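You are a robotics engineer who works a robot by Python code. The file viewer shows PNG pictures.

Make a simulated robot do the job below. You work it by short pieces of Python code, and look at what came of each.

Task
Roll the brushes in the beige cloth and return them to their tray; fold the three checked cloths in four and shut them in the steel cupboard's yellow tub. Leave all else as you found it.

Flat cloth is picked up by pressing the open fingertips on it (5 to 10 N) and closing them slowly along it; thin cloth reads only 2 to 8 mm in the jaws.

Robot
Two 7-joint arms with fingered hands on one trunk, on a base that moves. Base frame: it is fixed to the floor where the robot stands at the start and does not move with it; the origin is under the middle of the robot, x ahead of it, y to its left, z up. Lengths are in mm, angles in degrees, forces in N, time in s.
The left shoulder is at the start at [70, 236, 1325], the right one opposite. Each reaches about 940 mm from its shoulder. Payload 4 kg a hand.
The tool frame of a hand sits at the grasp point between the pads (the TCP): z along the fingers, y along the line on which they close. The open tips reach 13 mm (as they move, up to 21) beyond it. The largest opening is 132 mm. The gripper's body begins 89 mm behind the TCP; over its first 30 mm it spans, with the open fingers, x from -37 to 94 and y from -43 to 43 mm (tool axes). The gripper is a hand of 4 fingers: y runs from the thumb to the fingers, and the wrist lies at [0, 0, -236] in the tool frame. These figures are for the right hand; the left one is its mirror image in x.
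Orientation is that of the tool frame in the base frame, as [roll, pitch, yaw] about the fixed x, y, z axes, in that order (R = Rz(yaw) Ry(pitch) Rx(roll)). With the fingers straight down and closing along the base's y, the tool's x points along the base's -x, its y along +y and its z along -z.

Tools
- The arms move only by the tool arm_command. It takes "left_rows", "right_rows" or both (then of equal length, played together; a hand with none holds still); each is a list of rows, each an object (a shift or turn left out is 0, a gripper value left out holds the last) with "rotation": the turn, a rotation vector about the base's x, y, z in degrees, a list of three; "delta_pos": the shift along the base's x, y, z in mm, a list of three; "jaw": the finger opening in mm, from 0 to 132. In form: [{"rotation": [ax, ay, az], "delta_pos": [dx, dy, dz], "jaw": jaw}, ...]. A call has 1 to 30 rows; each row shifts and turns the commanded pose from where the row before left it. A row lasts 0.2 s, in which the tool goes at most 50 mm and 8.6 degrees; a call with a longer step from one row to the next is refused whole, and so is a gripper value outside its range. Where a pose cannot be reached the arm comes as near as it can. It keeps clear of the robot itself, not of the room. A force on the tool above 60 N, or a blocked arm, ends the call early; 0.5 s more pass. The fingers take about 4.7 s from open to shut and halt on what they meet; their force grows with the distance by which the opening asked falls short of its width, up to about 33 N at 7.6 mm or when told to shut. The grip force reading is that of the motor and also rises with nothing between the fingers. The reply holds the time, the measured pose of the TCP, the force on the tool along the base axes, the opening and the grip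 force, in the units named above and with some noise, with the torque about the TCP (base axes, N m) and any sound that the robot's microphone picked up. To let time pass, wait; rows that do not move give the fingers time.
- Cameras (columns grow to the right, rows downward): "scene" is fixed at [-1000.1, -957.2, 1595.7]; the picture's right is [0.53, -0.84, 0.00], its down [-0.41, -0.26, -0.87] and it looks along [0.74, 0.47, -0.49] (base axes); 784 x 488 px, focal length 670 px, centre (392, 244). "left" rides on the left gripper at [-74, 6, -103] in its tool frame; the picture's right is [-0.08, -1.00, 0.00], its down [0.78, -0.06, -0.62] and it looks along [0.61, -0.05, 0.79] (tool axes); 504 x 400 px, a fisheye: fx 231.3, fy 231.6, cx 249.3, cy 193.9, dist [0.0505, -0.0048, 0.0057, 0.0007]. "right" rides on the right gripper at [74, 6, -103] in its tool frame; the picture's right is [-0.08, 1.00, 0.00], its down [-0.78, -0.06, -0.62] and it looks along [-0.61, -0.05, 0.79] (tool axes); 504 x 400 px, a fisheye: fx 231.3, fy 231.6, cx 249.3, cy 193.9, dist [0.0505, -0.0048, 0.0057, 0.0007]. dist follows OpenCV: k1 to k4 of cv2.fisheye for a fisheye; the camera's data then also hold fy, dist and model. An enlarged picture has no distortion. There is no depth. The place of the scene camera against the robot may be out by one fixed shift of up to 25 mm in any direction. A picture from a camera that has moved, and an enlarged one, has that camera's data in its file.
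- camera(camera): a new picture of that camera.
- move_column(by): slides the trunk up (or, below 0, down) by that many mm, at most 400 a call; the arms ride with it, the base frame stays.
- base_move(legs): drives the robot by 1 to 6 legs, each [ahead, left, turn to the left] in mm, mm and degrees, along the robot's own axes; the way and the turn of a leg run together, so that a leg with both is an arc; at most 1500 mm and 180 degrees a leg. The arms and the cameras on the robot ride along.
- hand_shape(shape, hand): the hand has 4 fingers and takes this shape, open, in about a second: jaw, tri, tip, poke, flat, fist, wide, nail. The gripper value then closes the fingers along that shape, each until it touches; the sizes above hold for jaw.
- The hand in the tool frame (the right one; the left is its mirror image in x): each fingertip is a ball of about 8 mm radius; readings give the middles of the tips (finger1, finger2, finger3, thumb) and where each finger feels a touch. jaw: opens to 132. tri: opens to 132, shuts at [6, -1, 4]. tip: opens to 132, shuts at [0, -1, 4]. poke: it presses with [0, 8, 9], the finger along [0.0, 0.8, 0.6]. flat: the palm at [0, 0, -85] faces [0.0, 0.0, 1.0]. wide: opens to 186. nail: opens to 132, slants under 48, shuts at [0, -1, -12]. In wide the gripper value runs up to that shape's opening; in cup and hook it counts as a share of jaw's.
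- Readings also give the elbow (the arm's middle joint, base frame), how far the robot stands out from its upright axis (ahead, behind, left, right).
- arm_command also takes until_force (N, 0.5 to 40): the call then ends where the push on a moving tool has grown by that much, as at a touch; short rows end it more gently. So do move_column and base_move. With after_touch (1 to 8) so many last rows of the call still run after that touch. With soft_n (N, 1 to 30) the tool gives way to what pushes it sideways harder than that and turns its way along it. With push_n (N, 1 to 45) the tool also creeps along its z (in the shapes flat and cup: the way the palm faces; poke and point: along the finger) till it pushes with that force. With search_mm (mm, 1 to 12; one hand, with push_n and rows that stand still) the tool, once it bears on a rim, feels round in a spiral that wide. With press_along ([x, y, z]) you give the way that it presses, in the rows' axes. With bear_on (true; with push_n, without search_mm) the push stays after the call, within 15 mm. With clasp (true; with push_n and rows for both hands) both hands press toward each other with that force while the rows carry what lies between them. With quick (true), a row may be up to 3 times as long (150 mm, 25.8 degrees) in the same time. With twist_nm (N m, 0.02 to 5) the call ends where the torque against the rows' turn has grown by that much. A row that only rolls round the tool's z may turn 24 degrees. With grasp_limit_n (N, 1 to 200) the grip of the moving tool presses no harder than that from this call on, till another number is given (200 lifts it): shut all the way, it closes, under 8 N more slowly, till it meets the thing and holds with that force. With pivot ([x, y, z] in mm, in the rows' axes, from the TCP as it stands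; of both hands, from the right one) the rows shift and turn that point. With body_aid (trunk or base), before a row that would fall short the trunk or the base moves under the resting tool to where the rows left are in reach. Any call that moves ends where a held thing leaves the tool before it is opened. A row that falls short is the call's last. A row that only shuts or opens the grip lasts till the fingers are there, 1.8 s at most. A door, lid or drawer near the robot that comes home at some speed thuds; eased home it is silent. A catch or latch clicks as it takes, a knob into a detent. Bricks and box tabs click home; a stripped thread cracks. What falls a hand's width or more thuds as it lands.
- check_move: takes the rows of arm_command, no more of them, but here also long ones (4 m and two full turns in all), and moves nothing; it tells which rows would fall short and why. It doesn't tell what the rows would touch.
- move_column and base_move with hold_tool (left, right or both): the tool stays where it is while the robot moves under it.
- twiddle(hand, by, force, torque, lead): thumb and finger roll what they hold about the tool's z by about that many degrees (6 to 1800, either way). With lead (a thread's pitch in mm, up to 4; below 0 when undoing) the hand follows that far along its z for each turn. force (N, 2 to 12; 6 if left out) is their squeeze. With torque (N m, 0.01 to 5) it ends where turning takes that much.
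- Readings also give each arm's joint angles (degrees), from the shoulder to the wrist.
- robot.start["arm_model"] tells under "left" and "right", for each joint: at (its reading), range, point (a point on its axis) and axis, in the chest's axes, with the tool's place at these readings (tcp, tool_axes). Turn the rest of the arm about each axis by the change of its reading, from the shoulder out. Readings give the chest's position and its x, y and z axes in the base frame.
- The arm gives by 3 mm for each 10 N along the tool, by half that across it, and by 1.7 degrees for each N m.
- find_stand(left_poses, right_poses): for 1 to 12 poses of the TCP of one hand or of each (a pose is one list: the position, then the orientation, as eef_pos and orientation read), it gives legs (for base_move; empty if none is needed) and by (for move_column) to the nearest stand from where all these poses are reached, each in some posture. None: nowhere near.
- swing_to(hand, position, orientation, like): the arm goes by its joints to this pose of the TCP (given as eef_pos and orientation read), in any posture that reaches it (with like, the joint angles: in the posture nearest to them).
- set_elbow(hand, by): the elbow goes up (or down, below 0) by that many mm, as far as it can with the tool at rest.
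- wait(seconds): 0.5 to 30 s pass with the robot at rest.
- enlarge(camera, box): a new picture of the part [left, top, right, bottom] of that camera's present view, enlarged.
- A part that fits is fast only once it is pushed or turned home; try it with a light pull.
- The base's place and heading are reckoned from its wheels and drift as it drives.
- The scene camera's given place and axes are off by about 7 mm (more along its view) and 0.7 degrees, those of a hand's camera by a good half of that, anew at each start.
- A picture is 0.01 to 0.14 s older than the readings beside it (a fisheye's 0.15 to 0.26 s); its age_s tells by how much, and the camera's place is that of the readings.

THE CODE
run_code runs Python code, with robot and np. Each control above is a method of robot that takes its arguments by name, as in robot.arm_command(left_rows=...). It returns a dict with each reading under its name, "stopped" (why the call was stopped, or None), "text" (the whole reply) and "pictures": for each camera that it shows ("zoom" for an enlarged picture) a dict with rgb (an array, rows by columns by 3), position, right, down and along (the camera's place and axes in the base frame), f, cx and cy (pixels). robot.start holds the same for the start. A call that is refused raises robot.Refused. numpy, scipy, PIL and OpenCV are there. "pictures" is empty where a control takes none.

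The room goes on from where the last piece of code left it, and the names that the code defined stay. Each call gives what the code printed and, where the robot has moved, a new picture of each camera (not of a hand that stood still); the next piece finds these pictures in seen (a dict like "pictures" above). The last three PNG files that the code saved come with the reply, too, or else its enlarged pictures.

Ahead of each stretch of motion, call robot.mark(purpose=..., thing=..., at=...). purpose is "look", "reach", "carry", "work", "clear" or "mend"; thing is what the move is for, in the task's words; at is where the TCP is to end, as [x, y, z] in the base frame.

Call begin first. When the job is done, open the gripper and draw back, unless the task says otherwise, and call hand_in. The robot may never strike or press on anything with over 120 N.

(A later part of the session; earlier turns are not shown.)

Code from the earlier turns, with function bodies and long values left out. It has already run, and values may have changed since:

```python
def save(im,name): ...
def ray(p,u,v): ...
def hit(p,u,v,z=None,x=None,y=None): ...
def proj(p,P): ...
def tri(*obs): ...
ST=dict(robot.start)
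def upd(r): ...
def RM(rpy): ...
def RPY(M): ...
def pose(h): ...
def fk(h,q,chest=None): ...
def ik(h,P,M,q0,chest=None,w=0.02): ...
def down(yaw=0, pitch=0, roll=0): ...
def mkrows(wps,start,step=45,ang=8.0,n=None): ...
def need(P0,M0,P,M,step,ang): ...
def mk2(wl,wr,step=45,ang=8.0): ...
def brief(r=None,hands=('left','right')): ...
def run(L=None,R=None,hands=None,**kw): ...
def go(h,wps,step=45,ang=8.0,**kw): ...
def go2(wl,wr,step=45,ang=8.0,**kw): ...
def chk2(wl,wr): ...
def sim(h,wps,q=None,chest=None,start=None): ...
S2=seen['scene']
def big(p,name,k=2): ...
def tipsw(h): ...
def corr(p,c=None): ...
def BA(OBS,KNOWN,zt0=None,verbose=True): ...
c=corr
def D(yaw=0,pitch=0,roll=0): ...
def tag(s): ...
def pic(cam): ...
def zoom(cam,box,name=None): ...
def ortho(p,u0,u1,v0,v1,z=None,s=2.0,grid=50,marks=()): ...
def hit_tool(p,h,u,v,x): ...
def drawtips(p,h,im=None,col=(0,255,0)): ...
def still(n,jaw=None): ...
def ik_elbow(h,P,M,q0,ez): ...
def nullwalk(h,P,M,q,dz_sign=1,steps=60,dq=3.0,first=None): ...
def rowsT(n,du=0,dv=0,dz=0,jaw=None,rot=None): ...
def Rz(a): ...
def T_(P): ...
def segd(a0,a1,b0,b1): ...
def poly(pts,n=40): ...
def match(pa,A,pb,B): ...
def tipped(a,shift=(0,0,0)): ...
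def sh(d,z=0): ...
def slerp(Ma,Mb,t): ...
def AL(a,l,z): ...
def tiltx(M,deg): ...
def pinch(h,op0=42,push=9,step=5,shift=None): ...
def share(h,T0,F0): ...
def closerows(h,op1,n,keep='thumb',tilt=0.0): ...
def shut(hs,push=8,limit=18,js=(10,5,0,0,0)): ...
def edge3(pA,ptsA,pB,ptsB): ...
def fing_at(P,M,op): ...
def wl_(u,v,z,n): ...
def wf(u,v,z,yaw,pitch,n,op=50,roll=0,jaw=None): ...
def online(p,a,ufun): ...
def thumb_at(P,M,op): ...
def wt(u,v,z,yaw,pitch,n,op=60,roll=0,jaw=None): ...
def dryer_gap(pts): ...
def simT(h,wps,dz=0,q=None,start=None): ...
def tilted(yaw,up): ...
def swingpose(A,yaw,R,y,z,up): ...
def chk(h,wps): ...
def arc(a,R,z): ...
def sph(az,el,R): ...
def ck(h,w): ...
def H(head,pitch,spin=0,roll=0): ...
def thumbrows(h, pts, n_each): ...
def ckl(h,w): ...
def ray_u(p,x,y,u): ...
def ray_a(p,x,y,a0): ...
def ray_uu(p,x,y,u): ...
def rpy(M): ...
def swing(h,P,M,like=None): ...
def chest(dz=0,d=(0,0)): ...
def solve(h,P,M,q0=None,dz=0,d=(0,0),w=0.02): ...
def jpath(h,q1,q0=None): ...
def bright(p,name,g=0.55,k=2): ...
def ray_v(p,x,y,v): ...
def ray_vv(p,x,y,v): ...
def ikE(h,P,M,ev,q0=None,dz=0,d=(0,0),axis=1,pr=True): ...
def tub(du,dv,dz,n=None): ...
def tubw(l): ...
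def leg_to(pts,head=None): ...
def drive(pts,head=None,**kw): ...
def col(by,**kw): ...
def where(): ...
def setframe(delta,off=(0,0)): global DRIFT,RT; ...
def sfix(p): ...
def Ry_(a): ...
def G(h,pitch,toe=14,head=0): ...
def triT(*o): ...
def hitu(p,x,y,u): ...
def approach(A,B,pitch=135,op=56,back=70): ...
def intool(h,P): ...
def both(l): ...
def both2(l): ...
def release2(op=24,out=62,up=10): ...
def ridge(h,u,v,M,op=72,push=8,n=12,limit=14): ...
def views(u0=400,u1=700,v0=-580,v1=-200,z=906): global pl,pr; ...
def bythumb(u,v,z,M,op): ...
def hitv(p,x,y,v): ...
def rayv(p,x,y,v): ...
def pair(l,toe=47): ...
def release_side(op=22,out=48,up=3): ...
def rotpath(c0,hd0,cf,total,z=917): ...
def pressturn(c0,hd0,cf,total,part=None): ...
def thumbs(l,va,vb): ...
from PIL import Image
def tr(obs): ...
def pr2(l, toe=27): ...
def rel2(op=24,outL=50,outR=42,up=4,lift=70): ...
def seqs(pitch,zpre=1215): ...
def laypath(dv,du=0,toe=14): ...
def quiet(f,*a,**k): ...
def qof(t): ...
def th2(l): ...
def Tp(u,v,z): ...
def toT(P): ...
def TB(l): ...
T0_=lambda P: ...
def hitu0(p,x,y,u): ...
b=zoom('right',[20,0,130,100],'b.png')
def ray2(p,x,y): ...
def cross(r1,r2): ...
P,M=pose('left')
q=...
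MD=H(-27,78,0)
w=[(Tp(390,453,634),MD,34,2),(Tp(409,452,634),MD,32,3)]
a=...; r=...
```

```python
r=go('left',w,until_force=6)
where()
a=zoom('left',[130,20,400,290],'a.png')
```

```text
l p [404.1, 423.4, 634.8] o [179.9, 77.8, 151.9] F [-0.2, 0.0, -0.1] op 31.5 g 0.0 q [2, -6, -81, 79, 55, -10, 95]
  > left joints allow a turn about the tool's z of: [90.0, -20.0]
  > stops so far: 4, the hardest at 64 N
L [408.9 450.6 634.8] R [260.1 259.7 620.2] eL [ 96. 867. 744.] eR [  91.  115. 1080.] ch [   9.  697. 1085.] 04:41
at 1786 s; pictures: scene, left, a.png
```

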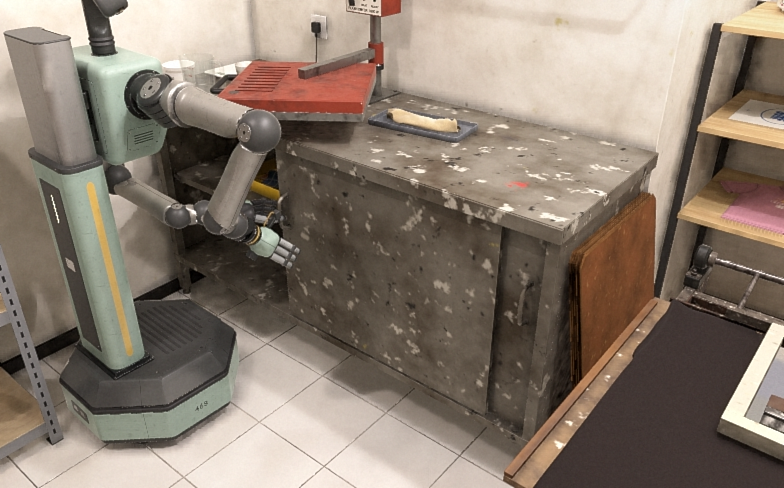

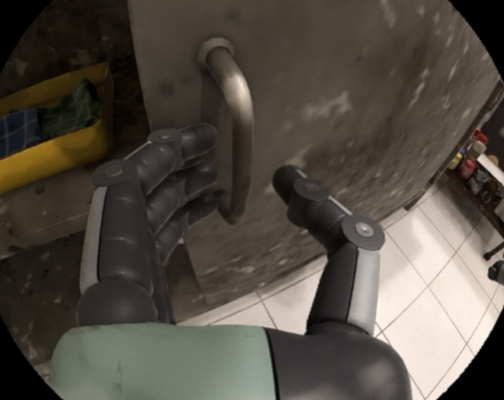

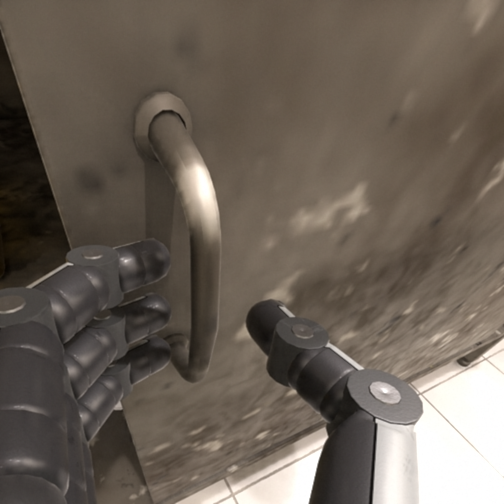

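```python
r=go('left',[(Tp(410,451,634),MD,14,3),(Tp(410,451,634),MD,0,6)],grasp_limit_n=16)
robot.mark(purpose='work',thing="steel cupboard's left door",at=[float(x) for x in Tp(410,1127,634)])
w=[(Tp(410,480,634),H(-26,78,0),0,3),(Tp(410,620,634),H(-17,78,0),0,6),(Tp(410,780,634),H(-5,78,0),0,7),(Tp(410,800,634),H(-4,78,0),0,2)]
print(ck('left',w))
r=go('left',w,soft_n=8)
where()
P,M=pose('left');q=np.array(ST['left_joint angles'],float)
for ev in (1050,1000,950): q=ikE('left',P,M,ev,q)
```

```text
l p [405.8, 424.1, 633.6] o [-179.4, 78.1, 152.6] F [2.1, -0.9, -0.1] op 7.5 g 15.2 q [2, -6, -81, 79, 54, -10, 95]
  > left joints allow a turn about the tool's z of: [90.0, -20.0]
  > stops so far: 4, the hardest at 64 N
every row is in reach
l p [411.7, 773.1, 633.9] o [-180.0, 77.8, 174.7] F [1.8, -1.2, 0.3] op 6.8 g 16.1 q [-14, 30, -68, 112, 66, -6, 99]
  > left joints allow a turn about the tool's z of: [270.0, -80.0]
  > stops so far: 4, the hardest at 64 N
L [409.8 800.4 633.9] R [260.3 260.  620.3] eL [  21. 1082.  776.] eR [  91.  115. 1080.] ch [   9.  699. 1086.] 04:42
[-17.  31. -61. 113.  60.  -6. 100.] 0.0 elbow [  -5. 1070.  782.] wrist [179. 817. 684.]
[-31.  20. -40. 114.  41.   0.  93.] 0.0 elbow [ -79. 1020.  788.] wrist [179. 817. 684.]
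[-38.  11. -29. 115.  27.   3.  88.] 0.0 elbow [-119.  970.  797.] wrist [179. 817. 684.]
at 1793 s; pictures: scene, left
```

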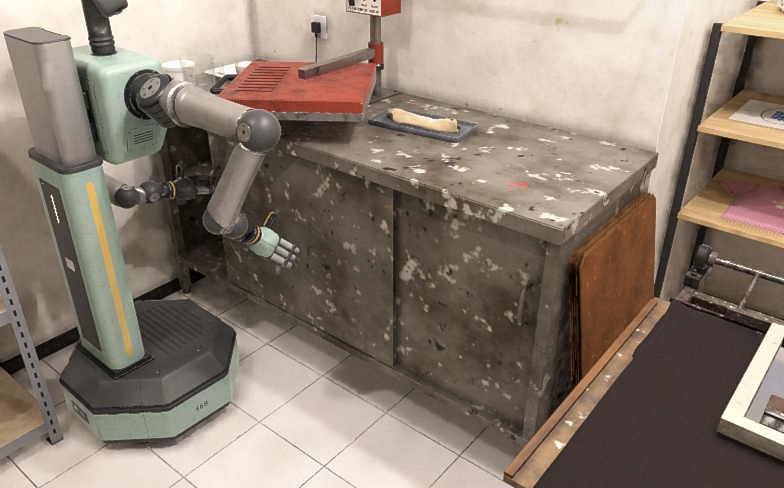

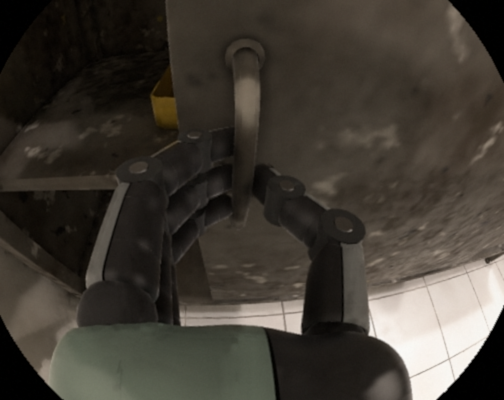

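```python
for v_,hd in ((880,-3),(900,0),(930,5)):
    w=[(Tp(410,v_,634),H(hd,78,0),0,5)]
    o,t=quiet(simT,'left',w);print(t.strip());q=qof(t)
    for ev in (1080,1040,1000,960):
        q,t2=quiet(ikE,'left',w[0][0],w[0][1],ev,q);print('    ',t2.strip())
        if ev in (1040,):
            o,t=quiet(simT,'left',[(Tp(410,1127,634),H(22,78,0),0,8)],q=np.array(q),start=(w[0][0],w[0][1]));print('       ->',t.strip())
```

```text
[410. 880. 634.] [-16.  41. -65. 115.  66.  -6. 108.] 0.0 0.0 elbow [  21. 1141.  811.] [618, 652]
     [-29.  35. -42. 116.  48.  -2. 106.] 0.0 elbow [ -54. 1100.  816.] wrist [179. 892. 683.]
     [-37.  27. -29. 117.  36.   1. 101.] 0.0 elbow [ -97. 1060.  815.] wrist [179. 892. 683.]
       -> [ 410. 1127.  634.] [-43.  29. -11. 113.  44.  -4. 118.] 0.0 0.0 elbow [-102. 1101.  840.] [618, 773]
     [-41.  19. -21. 117.  25.   3.  97.] 0.0 elbow [-124. 1020.  814.] wrist [179. 892. 683.]
     [-43.  11. -13. 118.  15.   4.  93.] 0.0 elbow [-142.  980.  815.] wrist [179. 892. 683.]
[410. 900. 634.] [-17.  41. -63. 115.  68.  -6. 109.] 0.0 0.0 elbow [  17. 1143.  813.] [618, 658]
     [-30.  35. -41. 116.  50.  -2. 107.] 0.0 elbow [ -58. 1100.  818.] wrist [179. 900. 683.]
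     [-37.  26. -28. 117.  38.   1. 102.] 0.0 elbow [ -99. 1060.  816.] wrist [179. 900. 683.]
       -> [ 410. 1127.  634.] [-43.  29. -11. 113.  45.  -4. 118.] 0.0 0.0 elbow [-101. 1103.  841.] [618, 773]
     [-41.  19. -20. 117.  27.   3.  98.] 0.0 elbow [-126. 1020.  816.] wrist [179. 900. 683.]
     [-43.  11. -12. 118.  18.   4.  94.] 0.0 elbow [-143.  980.  816.] wrist [179. 900. 683.]
[410. 930. 634.] [-18.  41. -61. 114.  71.  -7. 110.] 0.0 0.0 elbow [  12. 1143.  815.] [618, 666]
     [-31.  35. -40. 116.  54.  -3. 108.] 0.0 elbow [ -59. 1100.  819.] wrist [180. 910. 683.]
     [-37.  26. -28. 117.  42.   0. 104.] 0.0 elbow [-100. 1060.  817.] wrist [180. 910. 683.]
       -> [ 410. 1127.  634.] [-43.  31. -12. 113.  46.  -5. 118.] 0.0 0.0 elbow [ -97. 1109.  842.] [618, 773]
     [-41.  19. -19. 117.  31.   2. 100.] 0.0 elbow [-126. 1020.  816.] wrist [180. 910. 683.]
     [-43.  11. -12. 118.  22.   4.  96.] 0.0 elbow [-143.  980.  816.] wrist [180. 910. 683.]
at 1793 s; pictures: none, as the robot has not moved
```

```python
col(185,hold_tool='left')
where()
w=[(Tp(410,950,634),H(6,78,0),0,6),(Tp(410,1085,634),H(16,78,0),0,6),(Tp(410,1135,634),H(18,78,0),0,6)]
simT('left',w);print(ck('left',w))
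```

```text
l p [411.8, 773.1, 633.7] o [179.9, 77.7, 174.7] F [1.7, -0.1, 0.5] op 6.8 g 15.9 q [-10, 13, -63, 63, 62, 12, 126]
r p [252.9, 235.7, 804.6] o [-179.8, -45.0, -1.1] F [-0.4, 0.4, -0.3] op 48.2 g 0.1 q [-47, 96, -54, 127, 62, -19, 153]
  > stops so far: 4, the hardest at 64 N
chest [   9.5  698.4 1268.7]
L [409.9 800.4 633.7] R [261.3 260.  804.6] eL [ 39. 985. 927.] eR [  89.  115. 1264.] ch [  10.  698. 1269.] 04:42
[410. 950. 634.] [-13.  22. -56.  66.  64.   9. 135.] 0.0 0.0 elbow [  25. 1042.  942.] [656, 679]
[ 410. 1085.  634.] [-15.  28. -48.  63.  64.   6. 145.] 0.0 0.0 elbow [  23. 1077.  956.] [656, 748]
[ 410. 1135.  634.] [-15.  30. -45.  60.  62.   7. 150.] 0.0 0.0 elbow [  26. 1091.  963.] [656, 773]
every row is in reach
at 1796 s; pictures: scene, right
```

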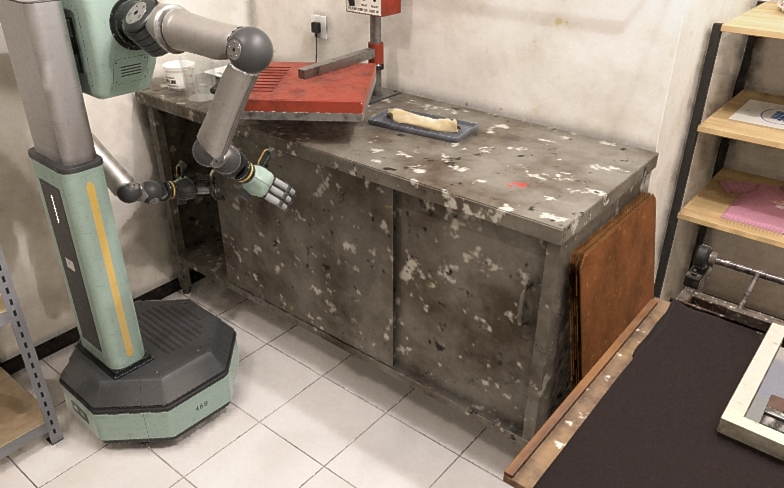

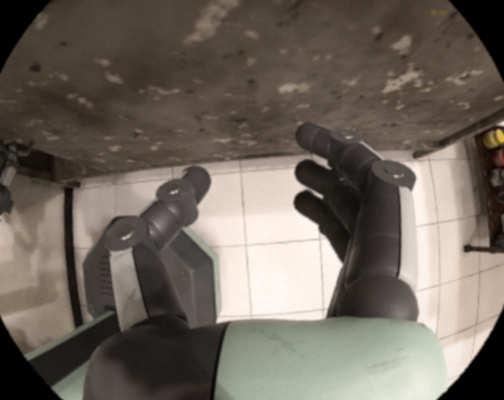

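```python
w=[(Tp(410,830,634),H(-2,78,0),0,2),(Tp(410,950,634),H(5,78,0),0,5),(Tp(410,1070,634),H(12,78,0),0,6),(Tp(410,1095,634),H(13,78,0),0,3)]
r=go('left',w,soft_n=8)
where()
P=T_(pose('left')[0])
r=go('left',[(Tp(P[0],1145,634),H(13,78,0),0,16)],until_force=5)
where()
print([l for l in r['text'].split('\n') if 'sound' in l or 'leant' in l])
a=zoom('left',[60,0,400,300],'a.png');z=zoom('scene',[130,100,430,400],'z.png')
```

```text
l p [419.7, 1067.1, 635.5] o [179.8, 78.3, -168.6] F [4.2, -2.0, 0.1] op 2.0 g 16.0 q [-17, 29, -42, 64, 59, 12, 144]
  > left joints allow a turn about the tool's z of: [340.0, -100.0]
  > stops so far: 4, the hardest at 64 N
L [ 412.1 1094.5  635.5] R [260.8 260.4 805.1] eL [  14. 1084.  962.] eR [  89.  115. 1265.] ch [   9.  699. 1269.] 04:43
STOPPED: stopped in row 11 (left hand): the force on the tool changed by as much as was asked; the commanded pose now lies on the row's line, as far along as the tool got
l p [422.5, 1092.5, 635.7] o [-179.3, 78.6, -167.4] F [3.8, -1.3, 0.0] op 0.0 g 15.5 q [-17, 30, -40, 62, 57, 14, 146]
  > left joints allow a turn about the tool's z of: [340.0, -130.0]
  > stops so far: 4, the hardest at 64 N
  > stopped in row 11 (left hand): the force on the tool changed by as much as was asked; the commanded pose now lies on the row's line, as far along as the tool got
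L [ 414.4 1119.9  635.7] R [260.7 260.5 805. ] eL [  16. 1089.  964.] eR [  89.  115. 1265.] ch [   9.  699. 1269.] 04:43
[]
at 1803 s; pictures: scene, left, a.png, z.png
```

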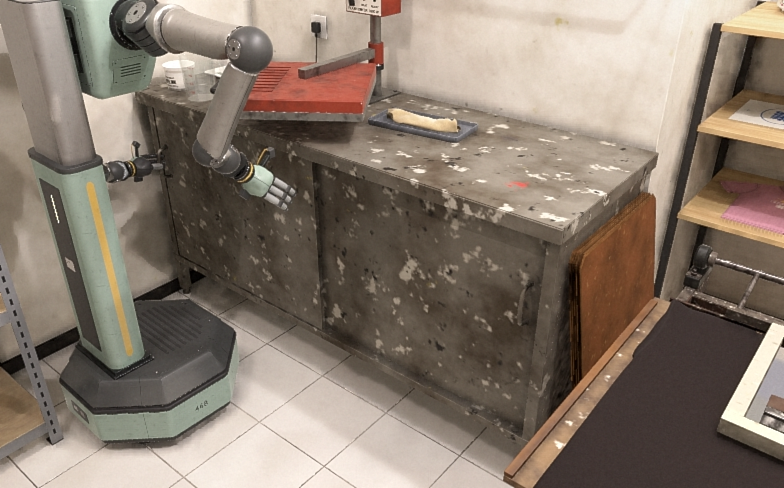

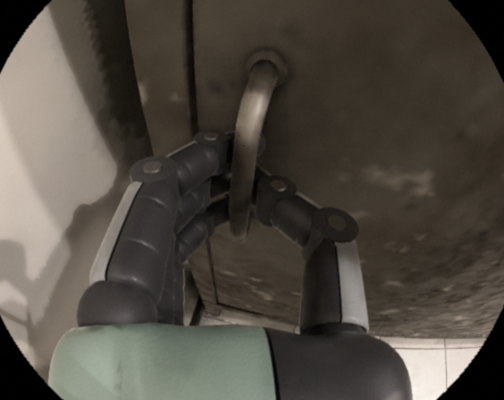

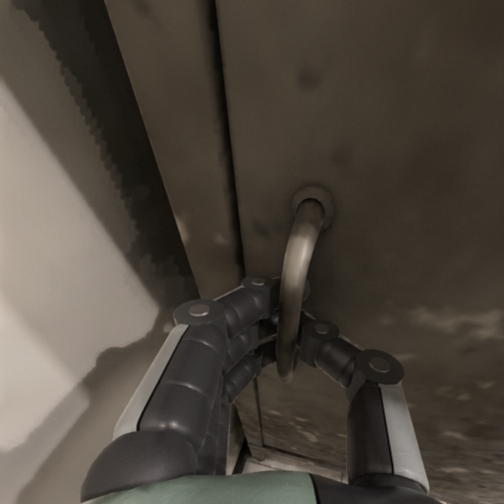

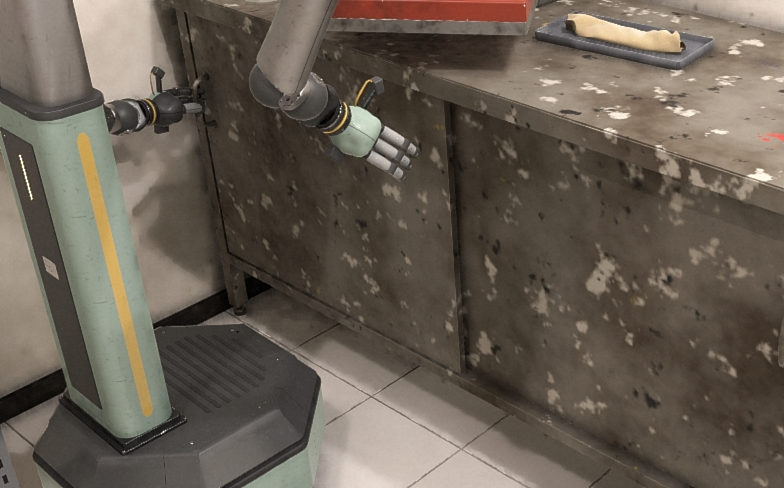

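```python
P=T_(pose('left')[0]);M=pose('left')[1]
r=go('left',[(Tp(P[0]-3,P[1]+16,P[2]),M,0,8)],until_force=9)
where()
a=zoom('left',[150,0,300,130],'a.png')
print([l for l in r['text'].split('\n') if 'sound' in l or 'leant' in l])
pl=pic('left')
```

```text
STOPPED: stopped in row 6 (left hand): the force on the tool changed by as much as was asked; the commanded pose now lies on the row's line, as far along as the tool got
l p [423.6, 1093.5, 636.0] o [-177.9, 78.8, -166.2] F [3.5, -3.2, -1.7] op 0.0 g 15.9 q [-17, 30, -40, 62, 57, 15, 147]
  > left joints allow a turn about the tool's z of: [340.0, -130.0]
  > stops so far: 4, the hardest at 64 N
  > stopped in row 6 (left hand): the force on the tool changed by as much as was asked; the commanded pose now lies on the row's line, as far along as the tool got
L [ 415.5 1120.9  636. ] R [260.8 260.5 805. ] eL [  16. 1089.  964.] eR [  90.  115. 1265.] ch [   9.  699. 1269.] 04:43
[]
at 1804 s; pictures: scene, a.png
```

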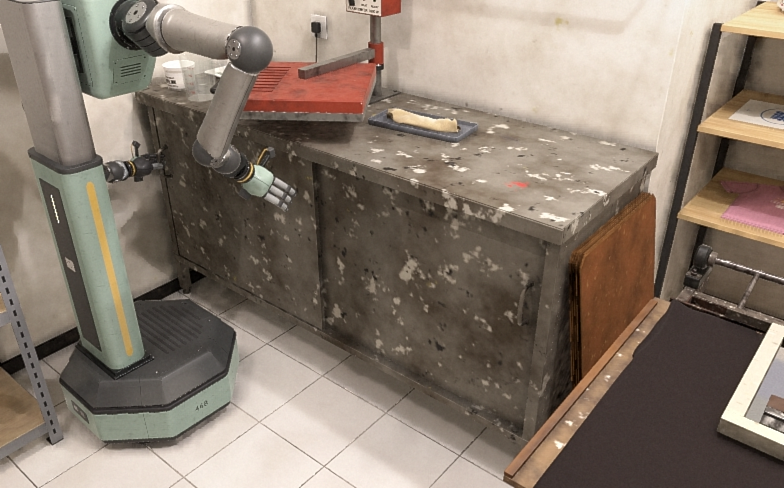

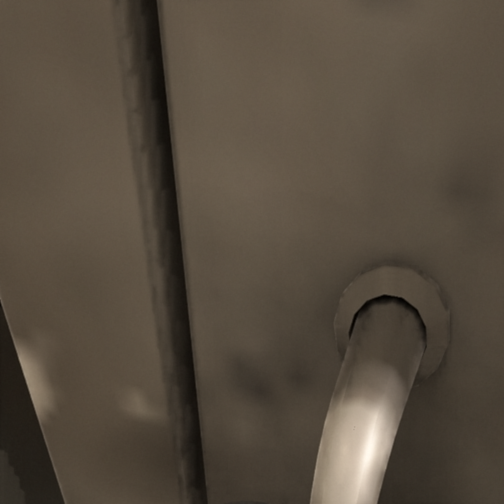

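```python
P=T_(pose('left')[0]);MD=H(13,78,0)
w=[(Tp(P[0]-3,P[1]-2,636),MD,46,5),(Tp(350,1104,648),MD,50,3),(Tp(300,1050,690),H(8,72,0),70,4)]
simT('left',w);print(ck('left',w))
robot.mark(purpose='clear',thing="steel cupboard's left door",at=[float(x) for x in w[-1][0]])
r=go('left',w)
where()
z=zoom('scene',[340,70,520,180],'z.png');z2=zoom('scene',[130,60,640,440],'s.png')
```

```text
[ 412.5 1118.9  636. ] [-18.  30. -40.  63.  57.  13. 146.] 0.0 0.0 elbow [  13. 1092.  966.] [657, 777]
[ 350. 1104.  648.] [-26.  31. -41.  69.  63.  14. 144.] 0.0 0.0 elbow [ -28. 1098.  981.] [657, 784]
[ 300. 1050.  690.] [-36.  40. -46.  91.  64.   7. 134.] 0.0 0.0 elbow [ -61. 1143. 1028.] [657, 750]
every row is in reach
l p [303.7, 1026.1, 689.1] o [178.8, 71.7, -174.1] F [0.3, -0.2, 0.1] op 70.0 g 0.1 q [-36, 40, -46, 92, 64, 7, 134]
  > left joints allow a turn about the tool's z of: [310.0, -80.0]
  > stops so far: 4, the hardest at 64 N
L [ 296.9 1051.2  689.1] R [260.  260.4 805.3] eL [ -64. 1142. 1030.] eR [  90.  115. 1264.] ch [   8.  699. 1268.] 04:44
at 1809 s; pictures: scene, left, z.png, s.png
```

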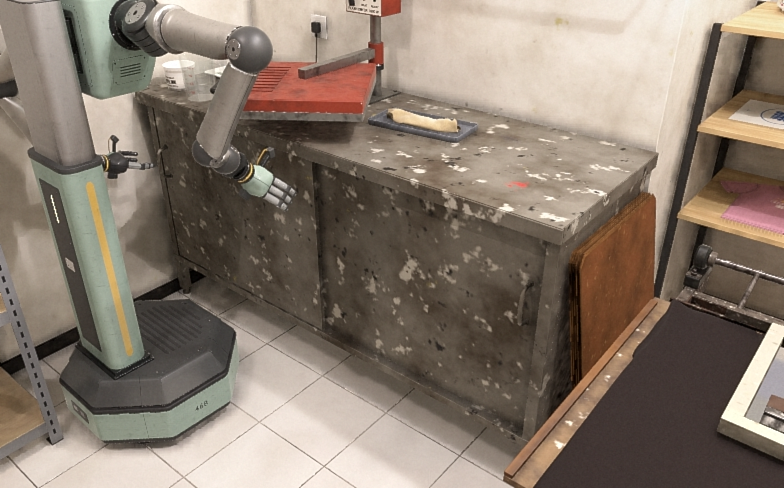

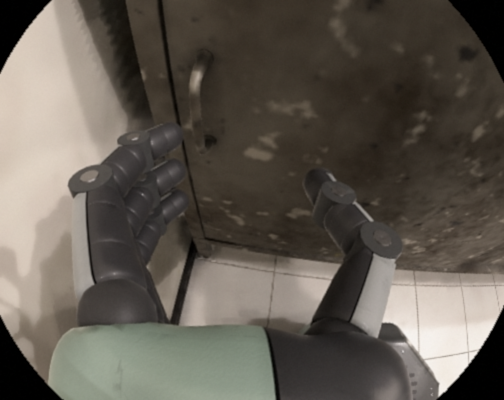

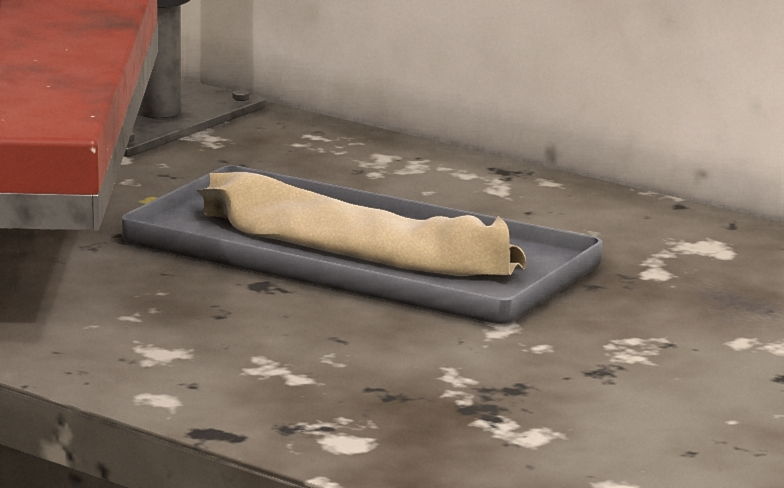

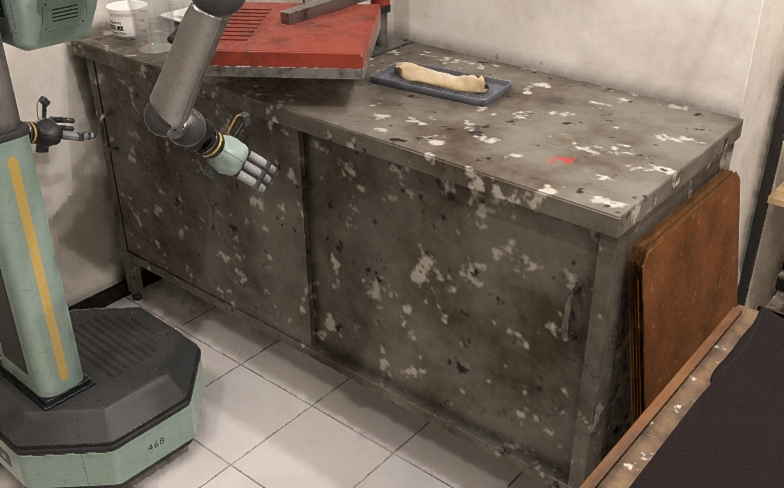

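```python
s1=pic('scene')['rgb'];s0=robot.start['pictures']['scene']['rgb']
Image.fromarray(np.vstack([np.hstack([s0,s1]),np.hstack([np.clip(np.abs(s0.astype(int)-s1.astype(int))*3,0,255).astype('uint8'),S2['rgb']])])).save('d.png')
```

```text
at 1809 s; pictures: d.png
```

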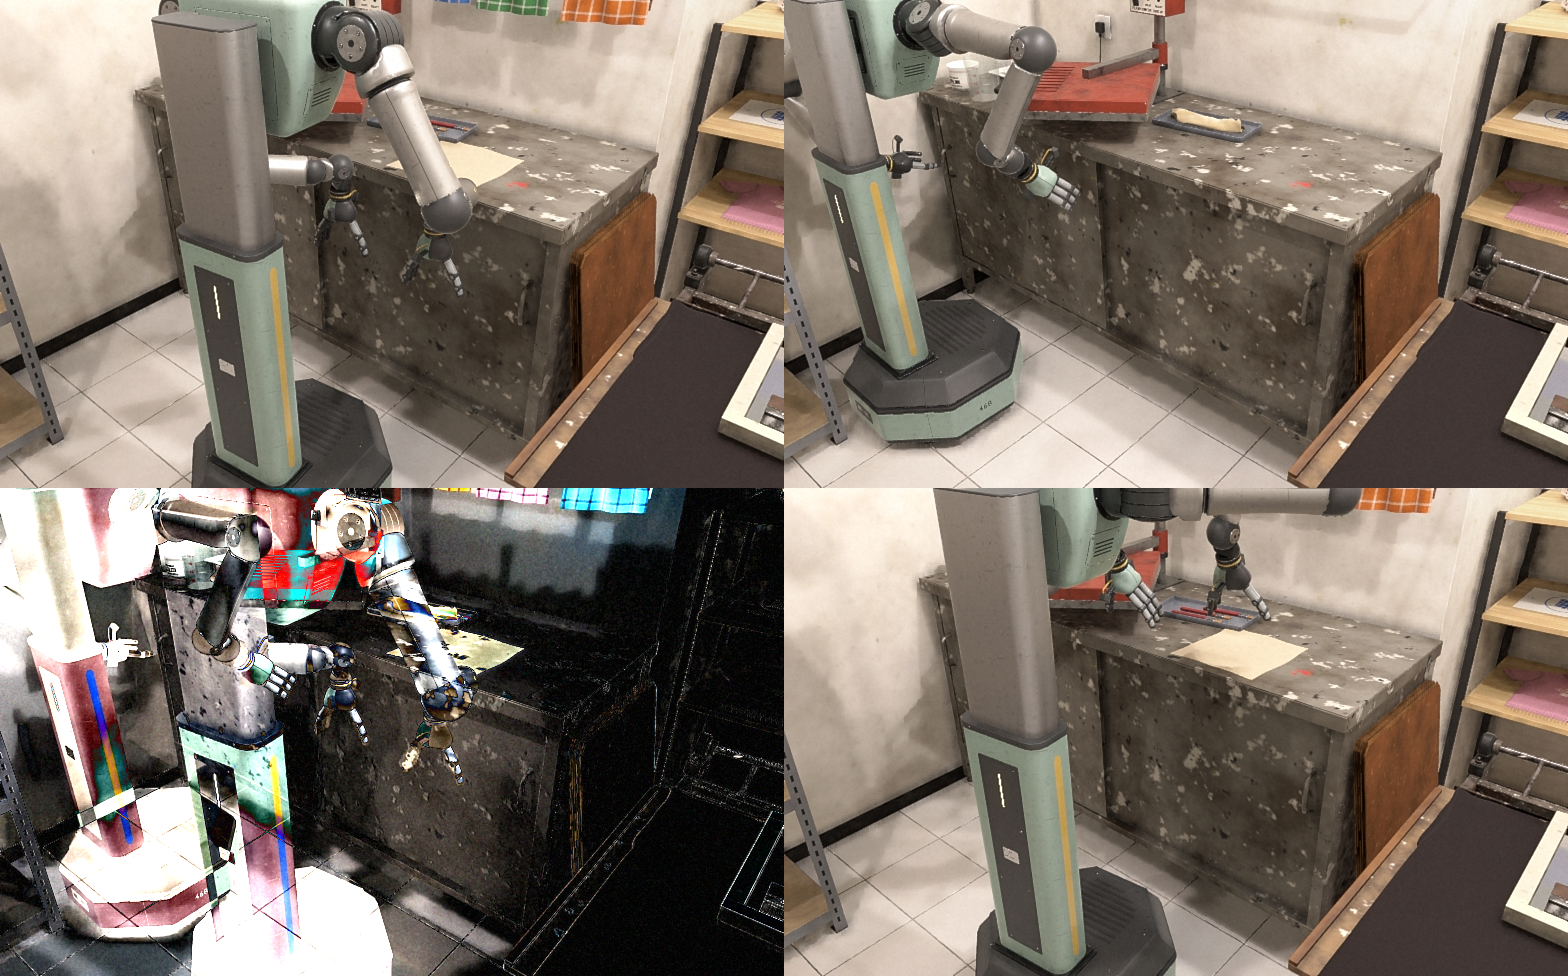

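Request:
hand_in()

```text
Handed in.
```

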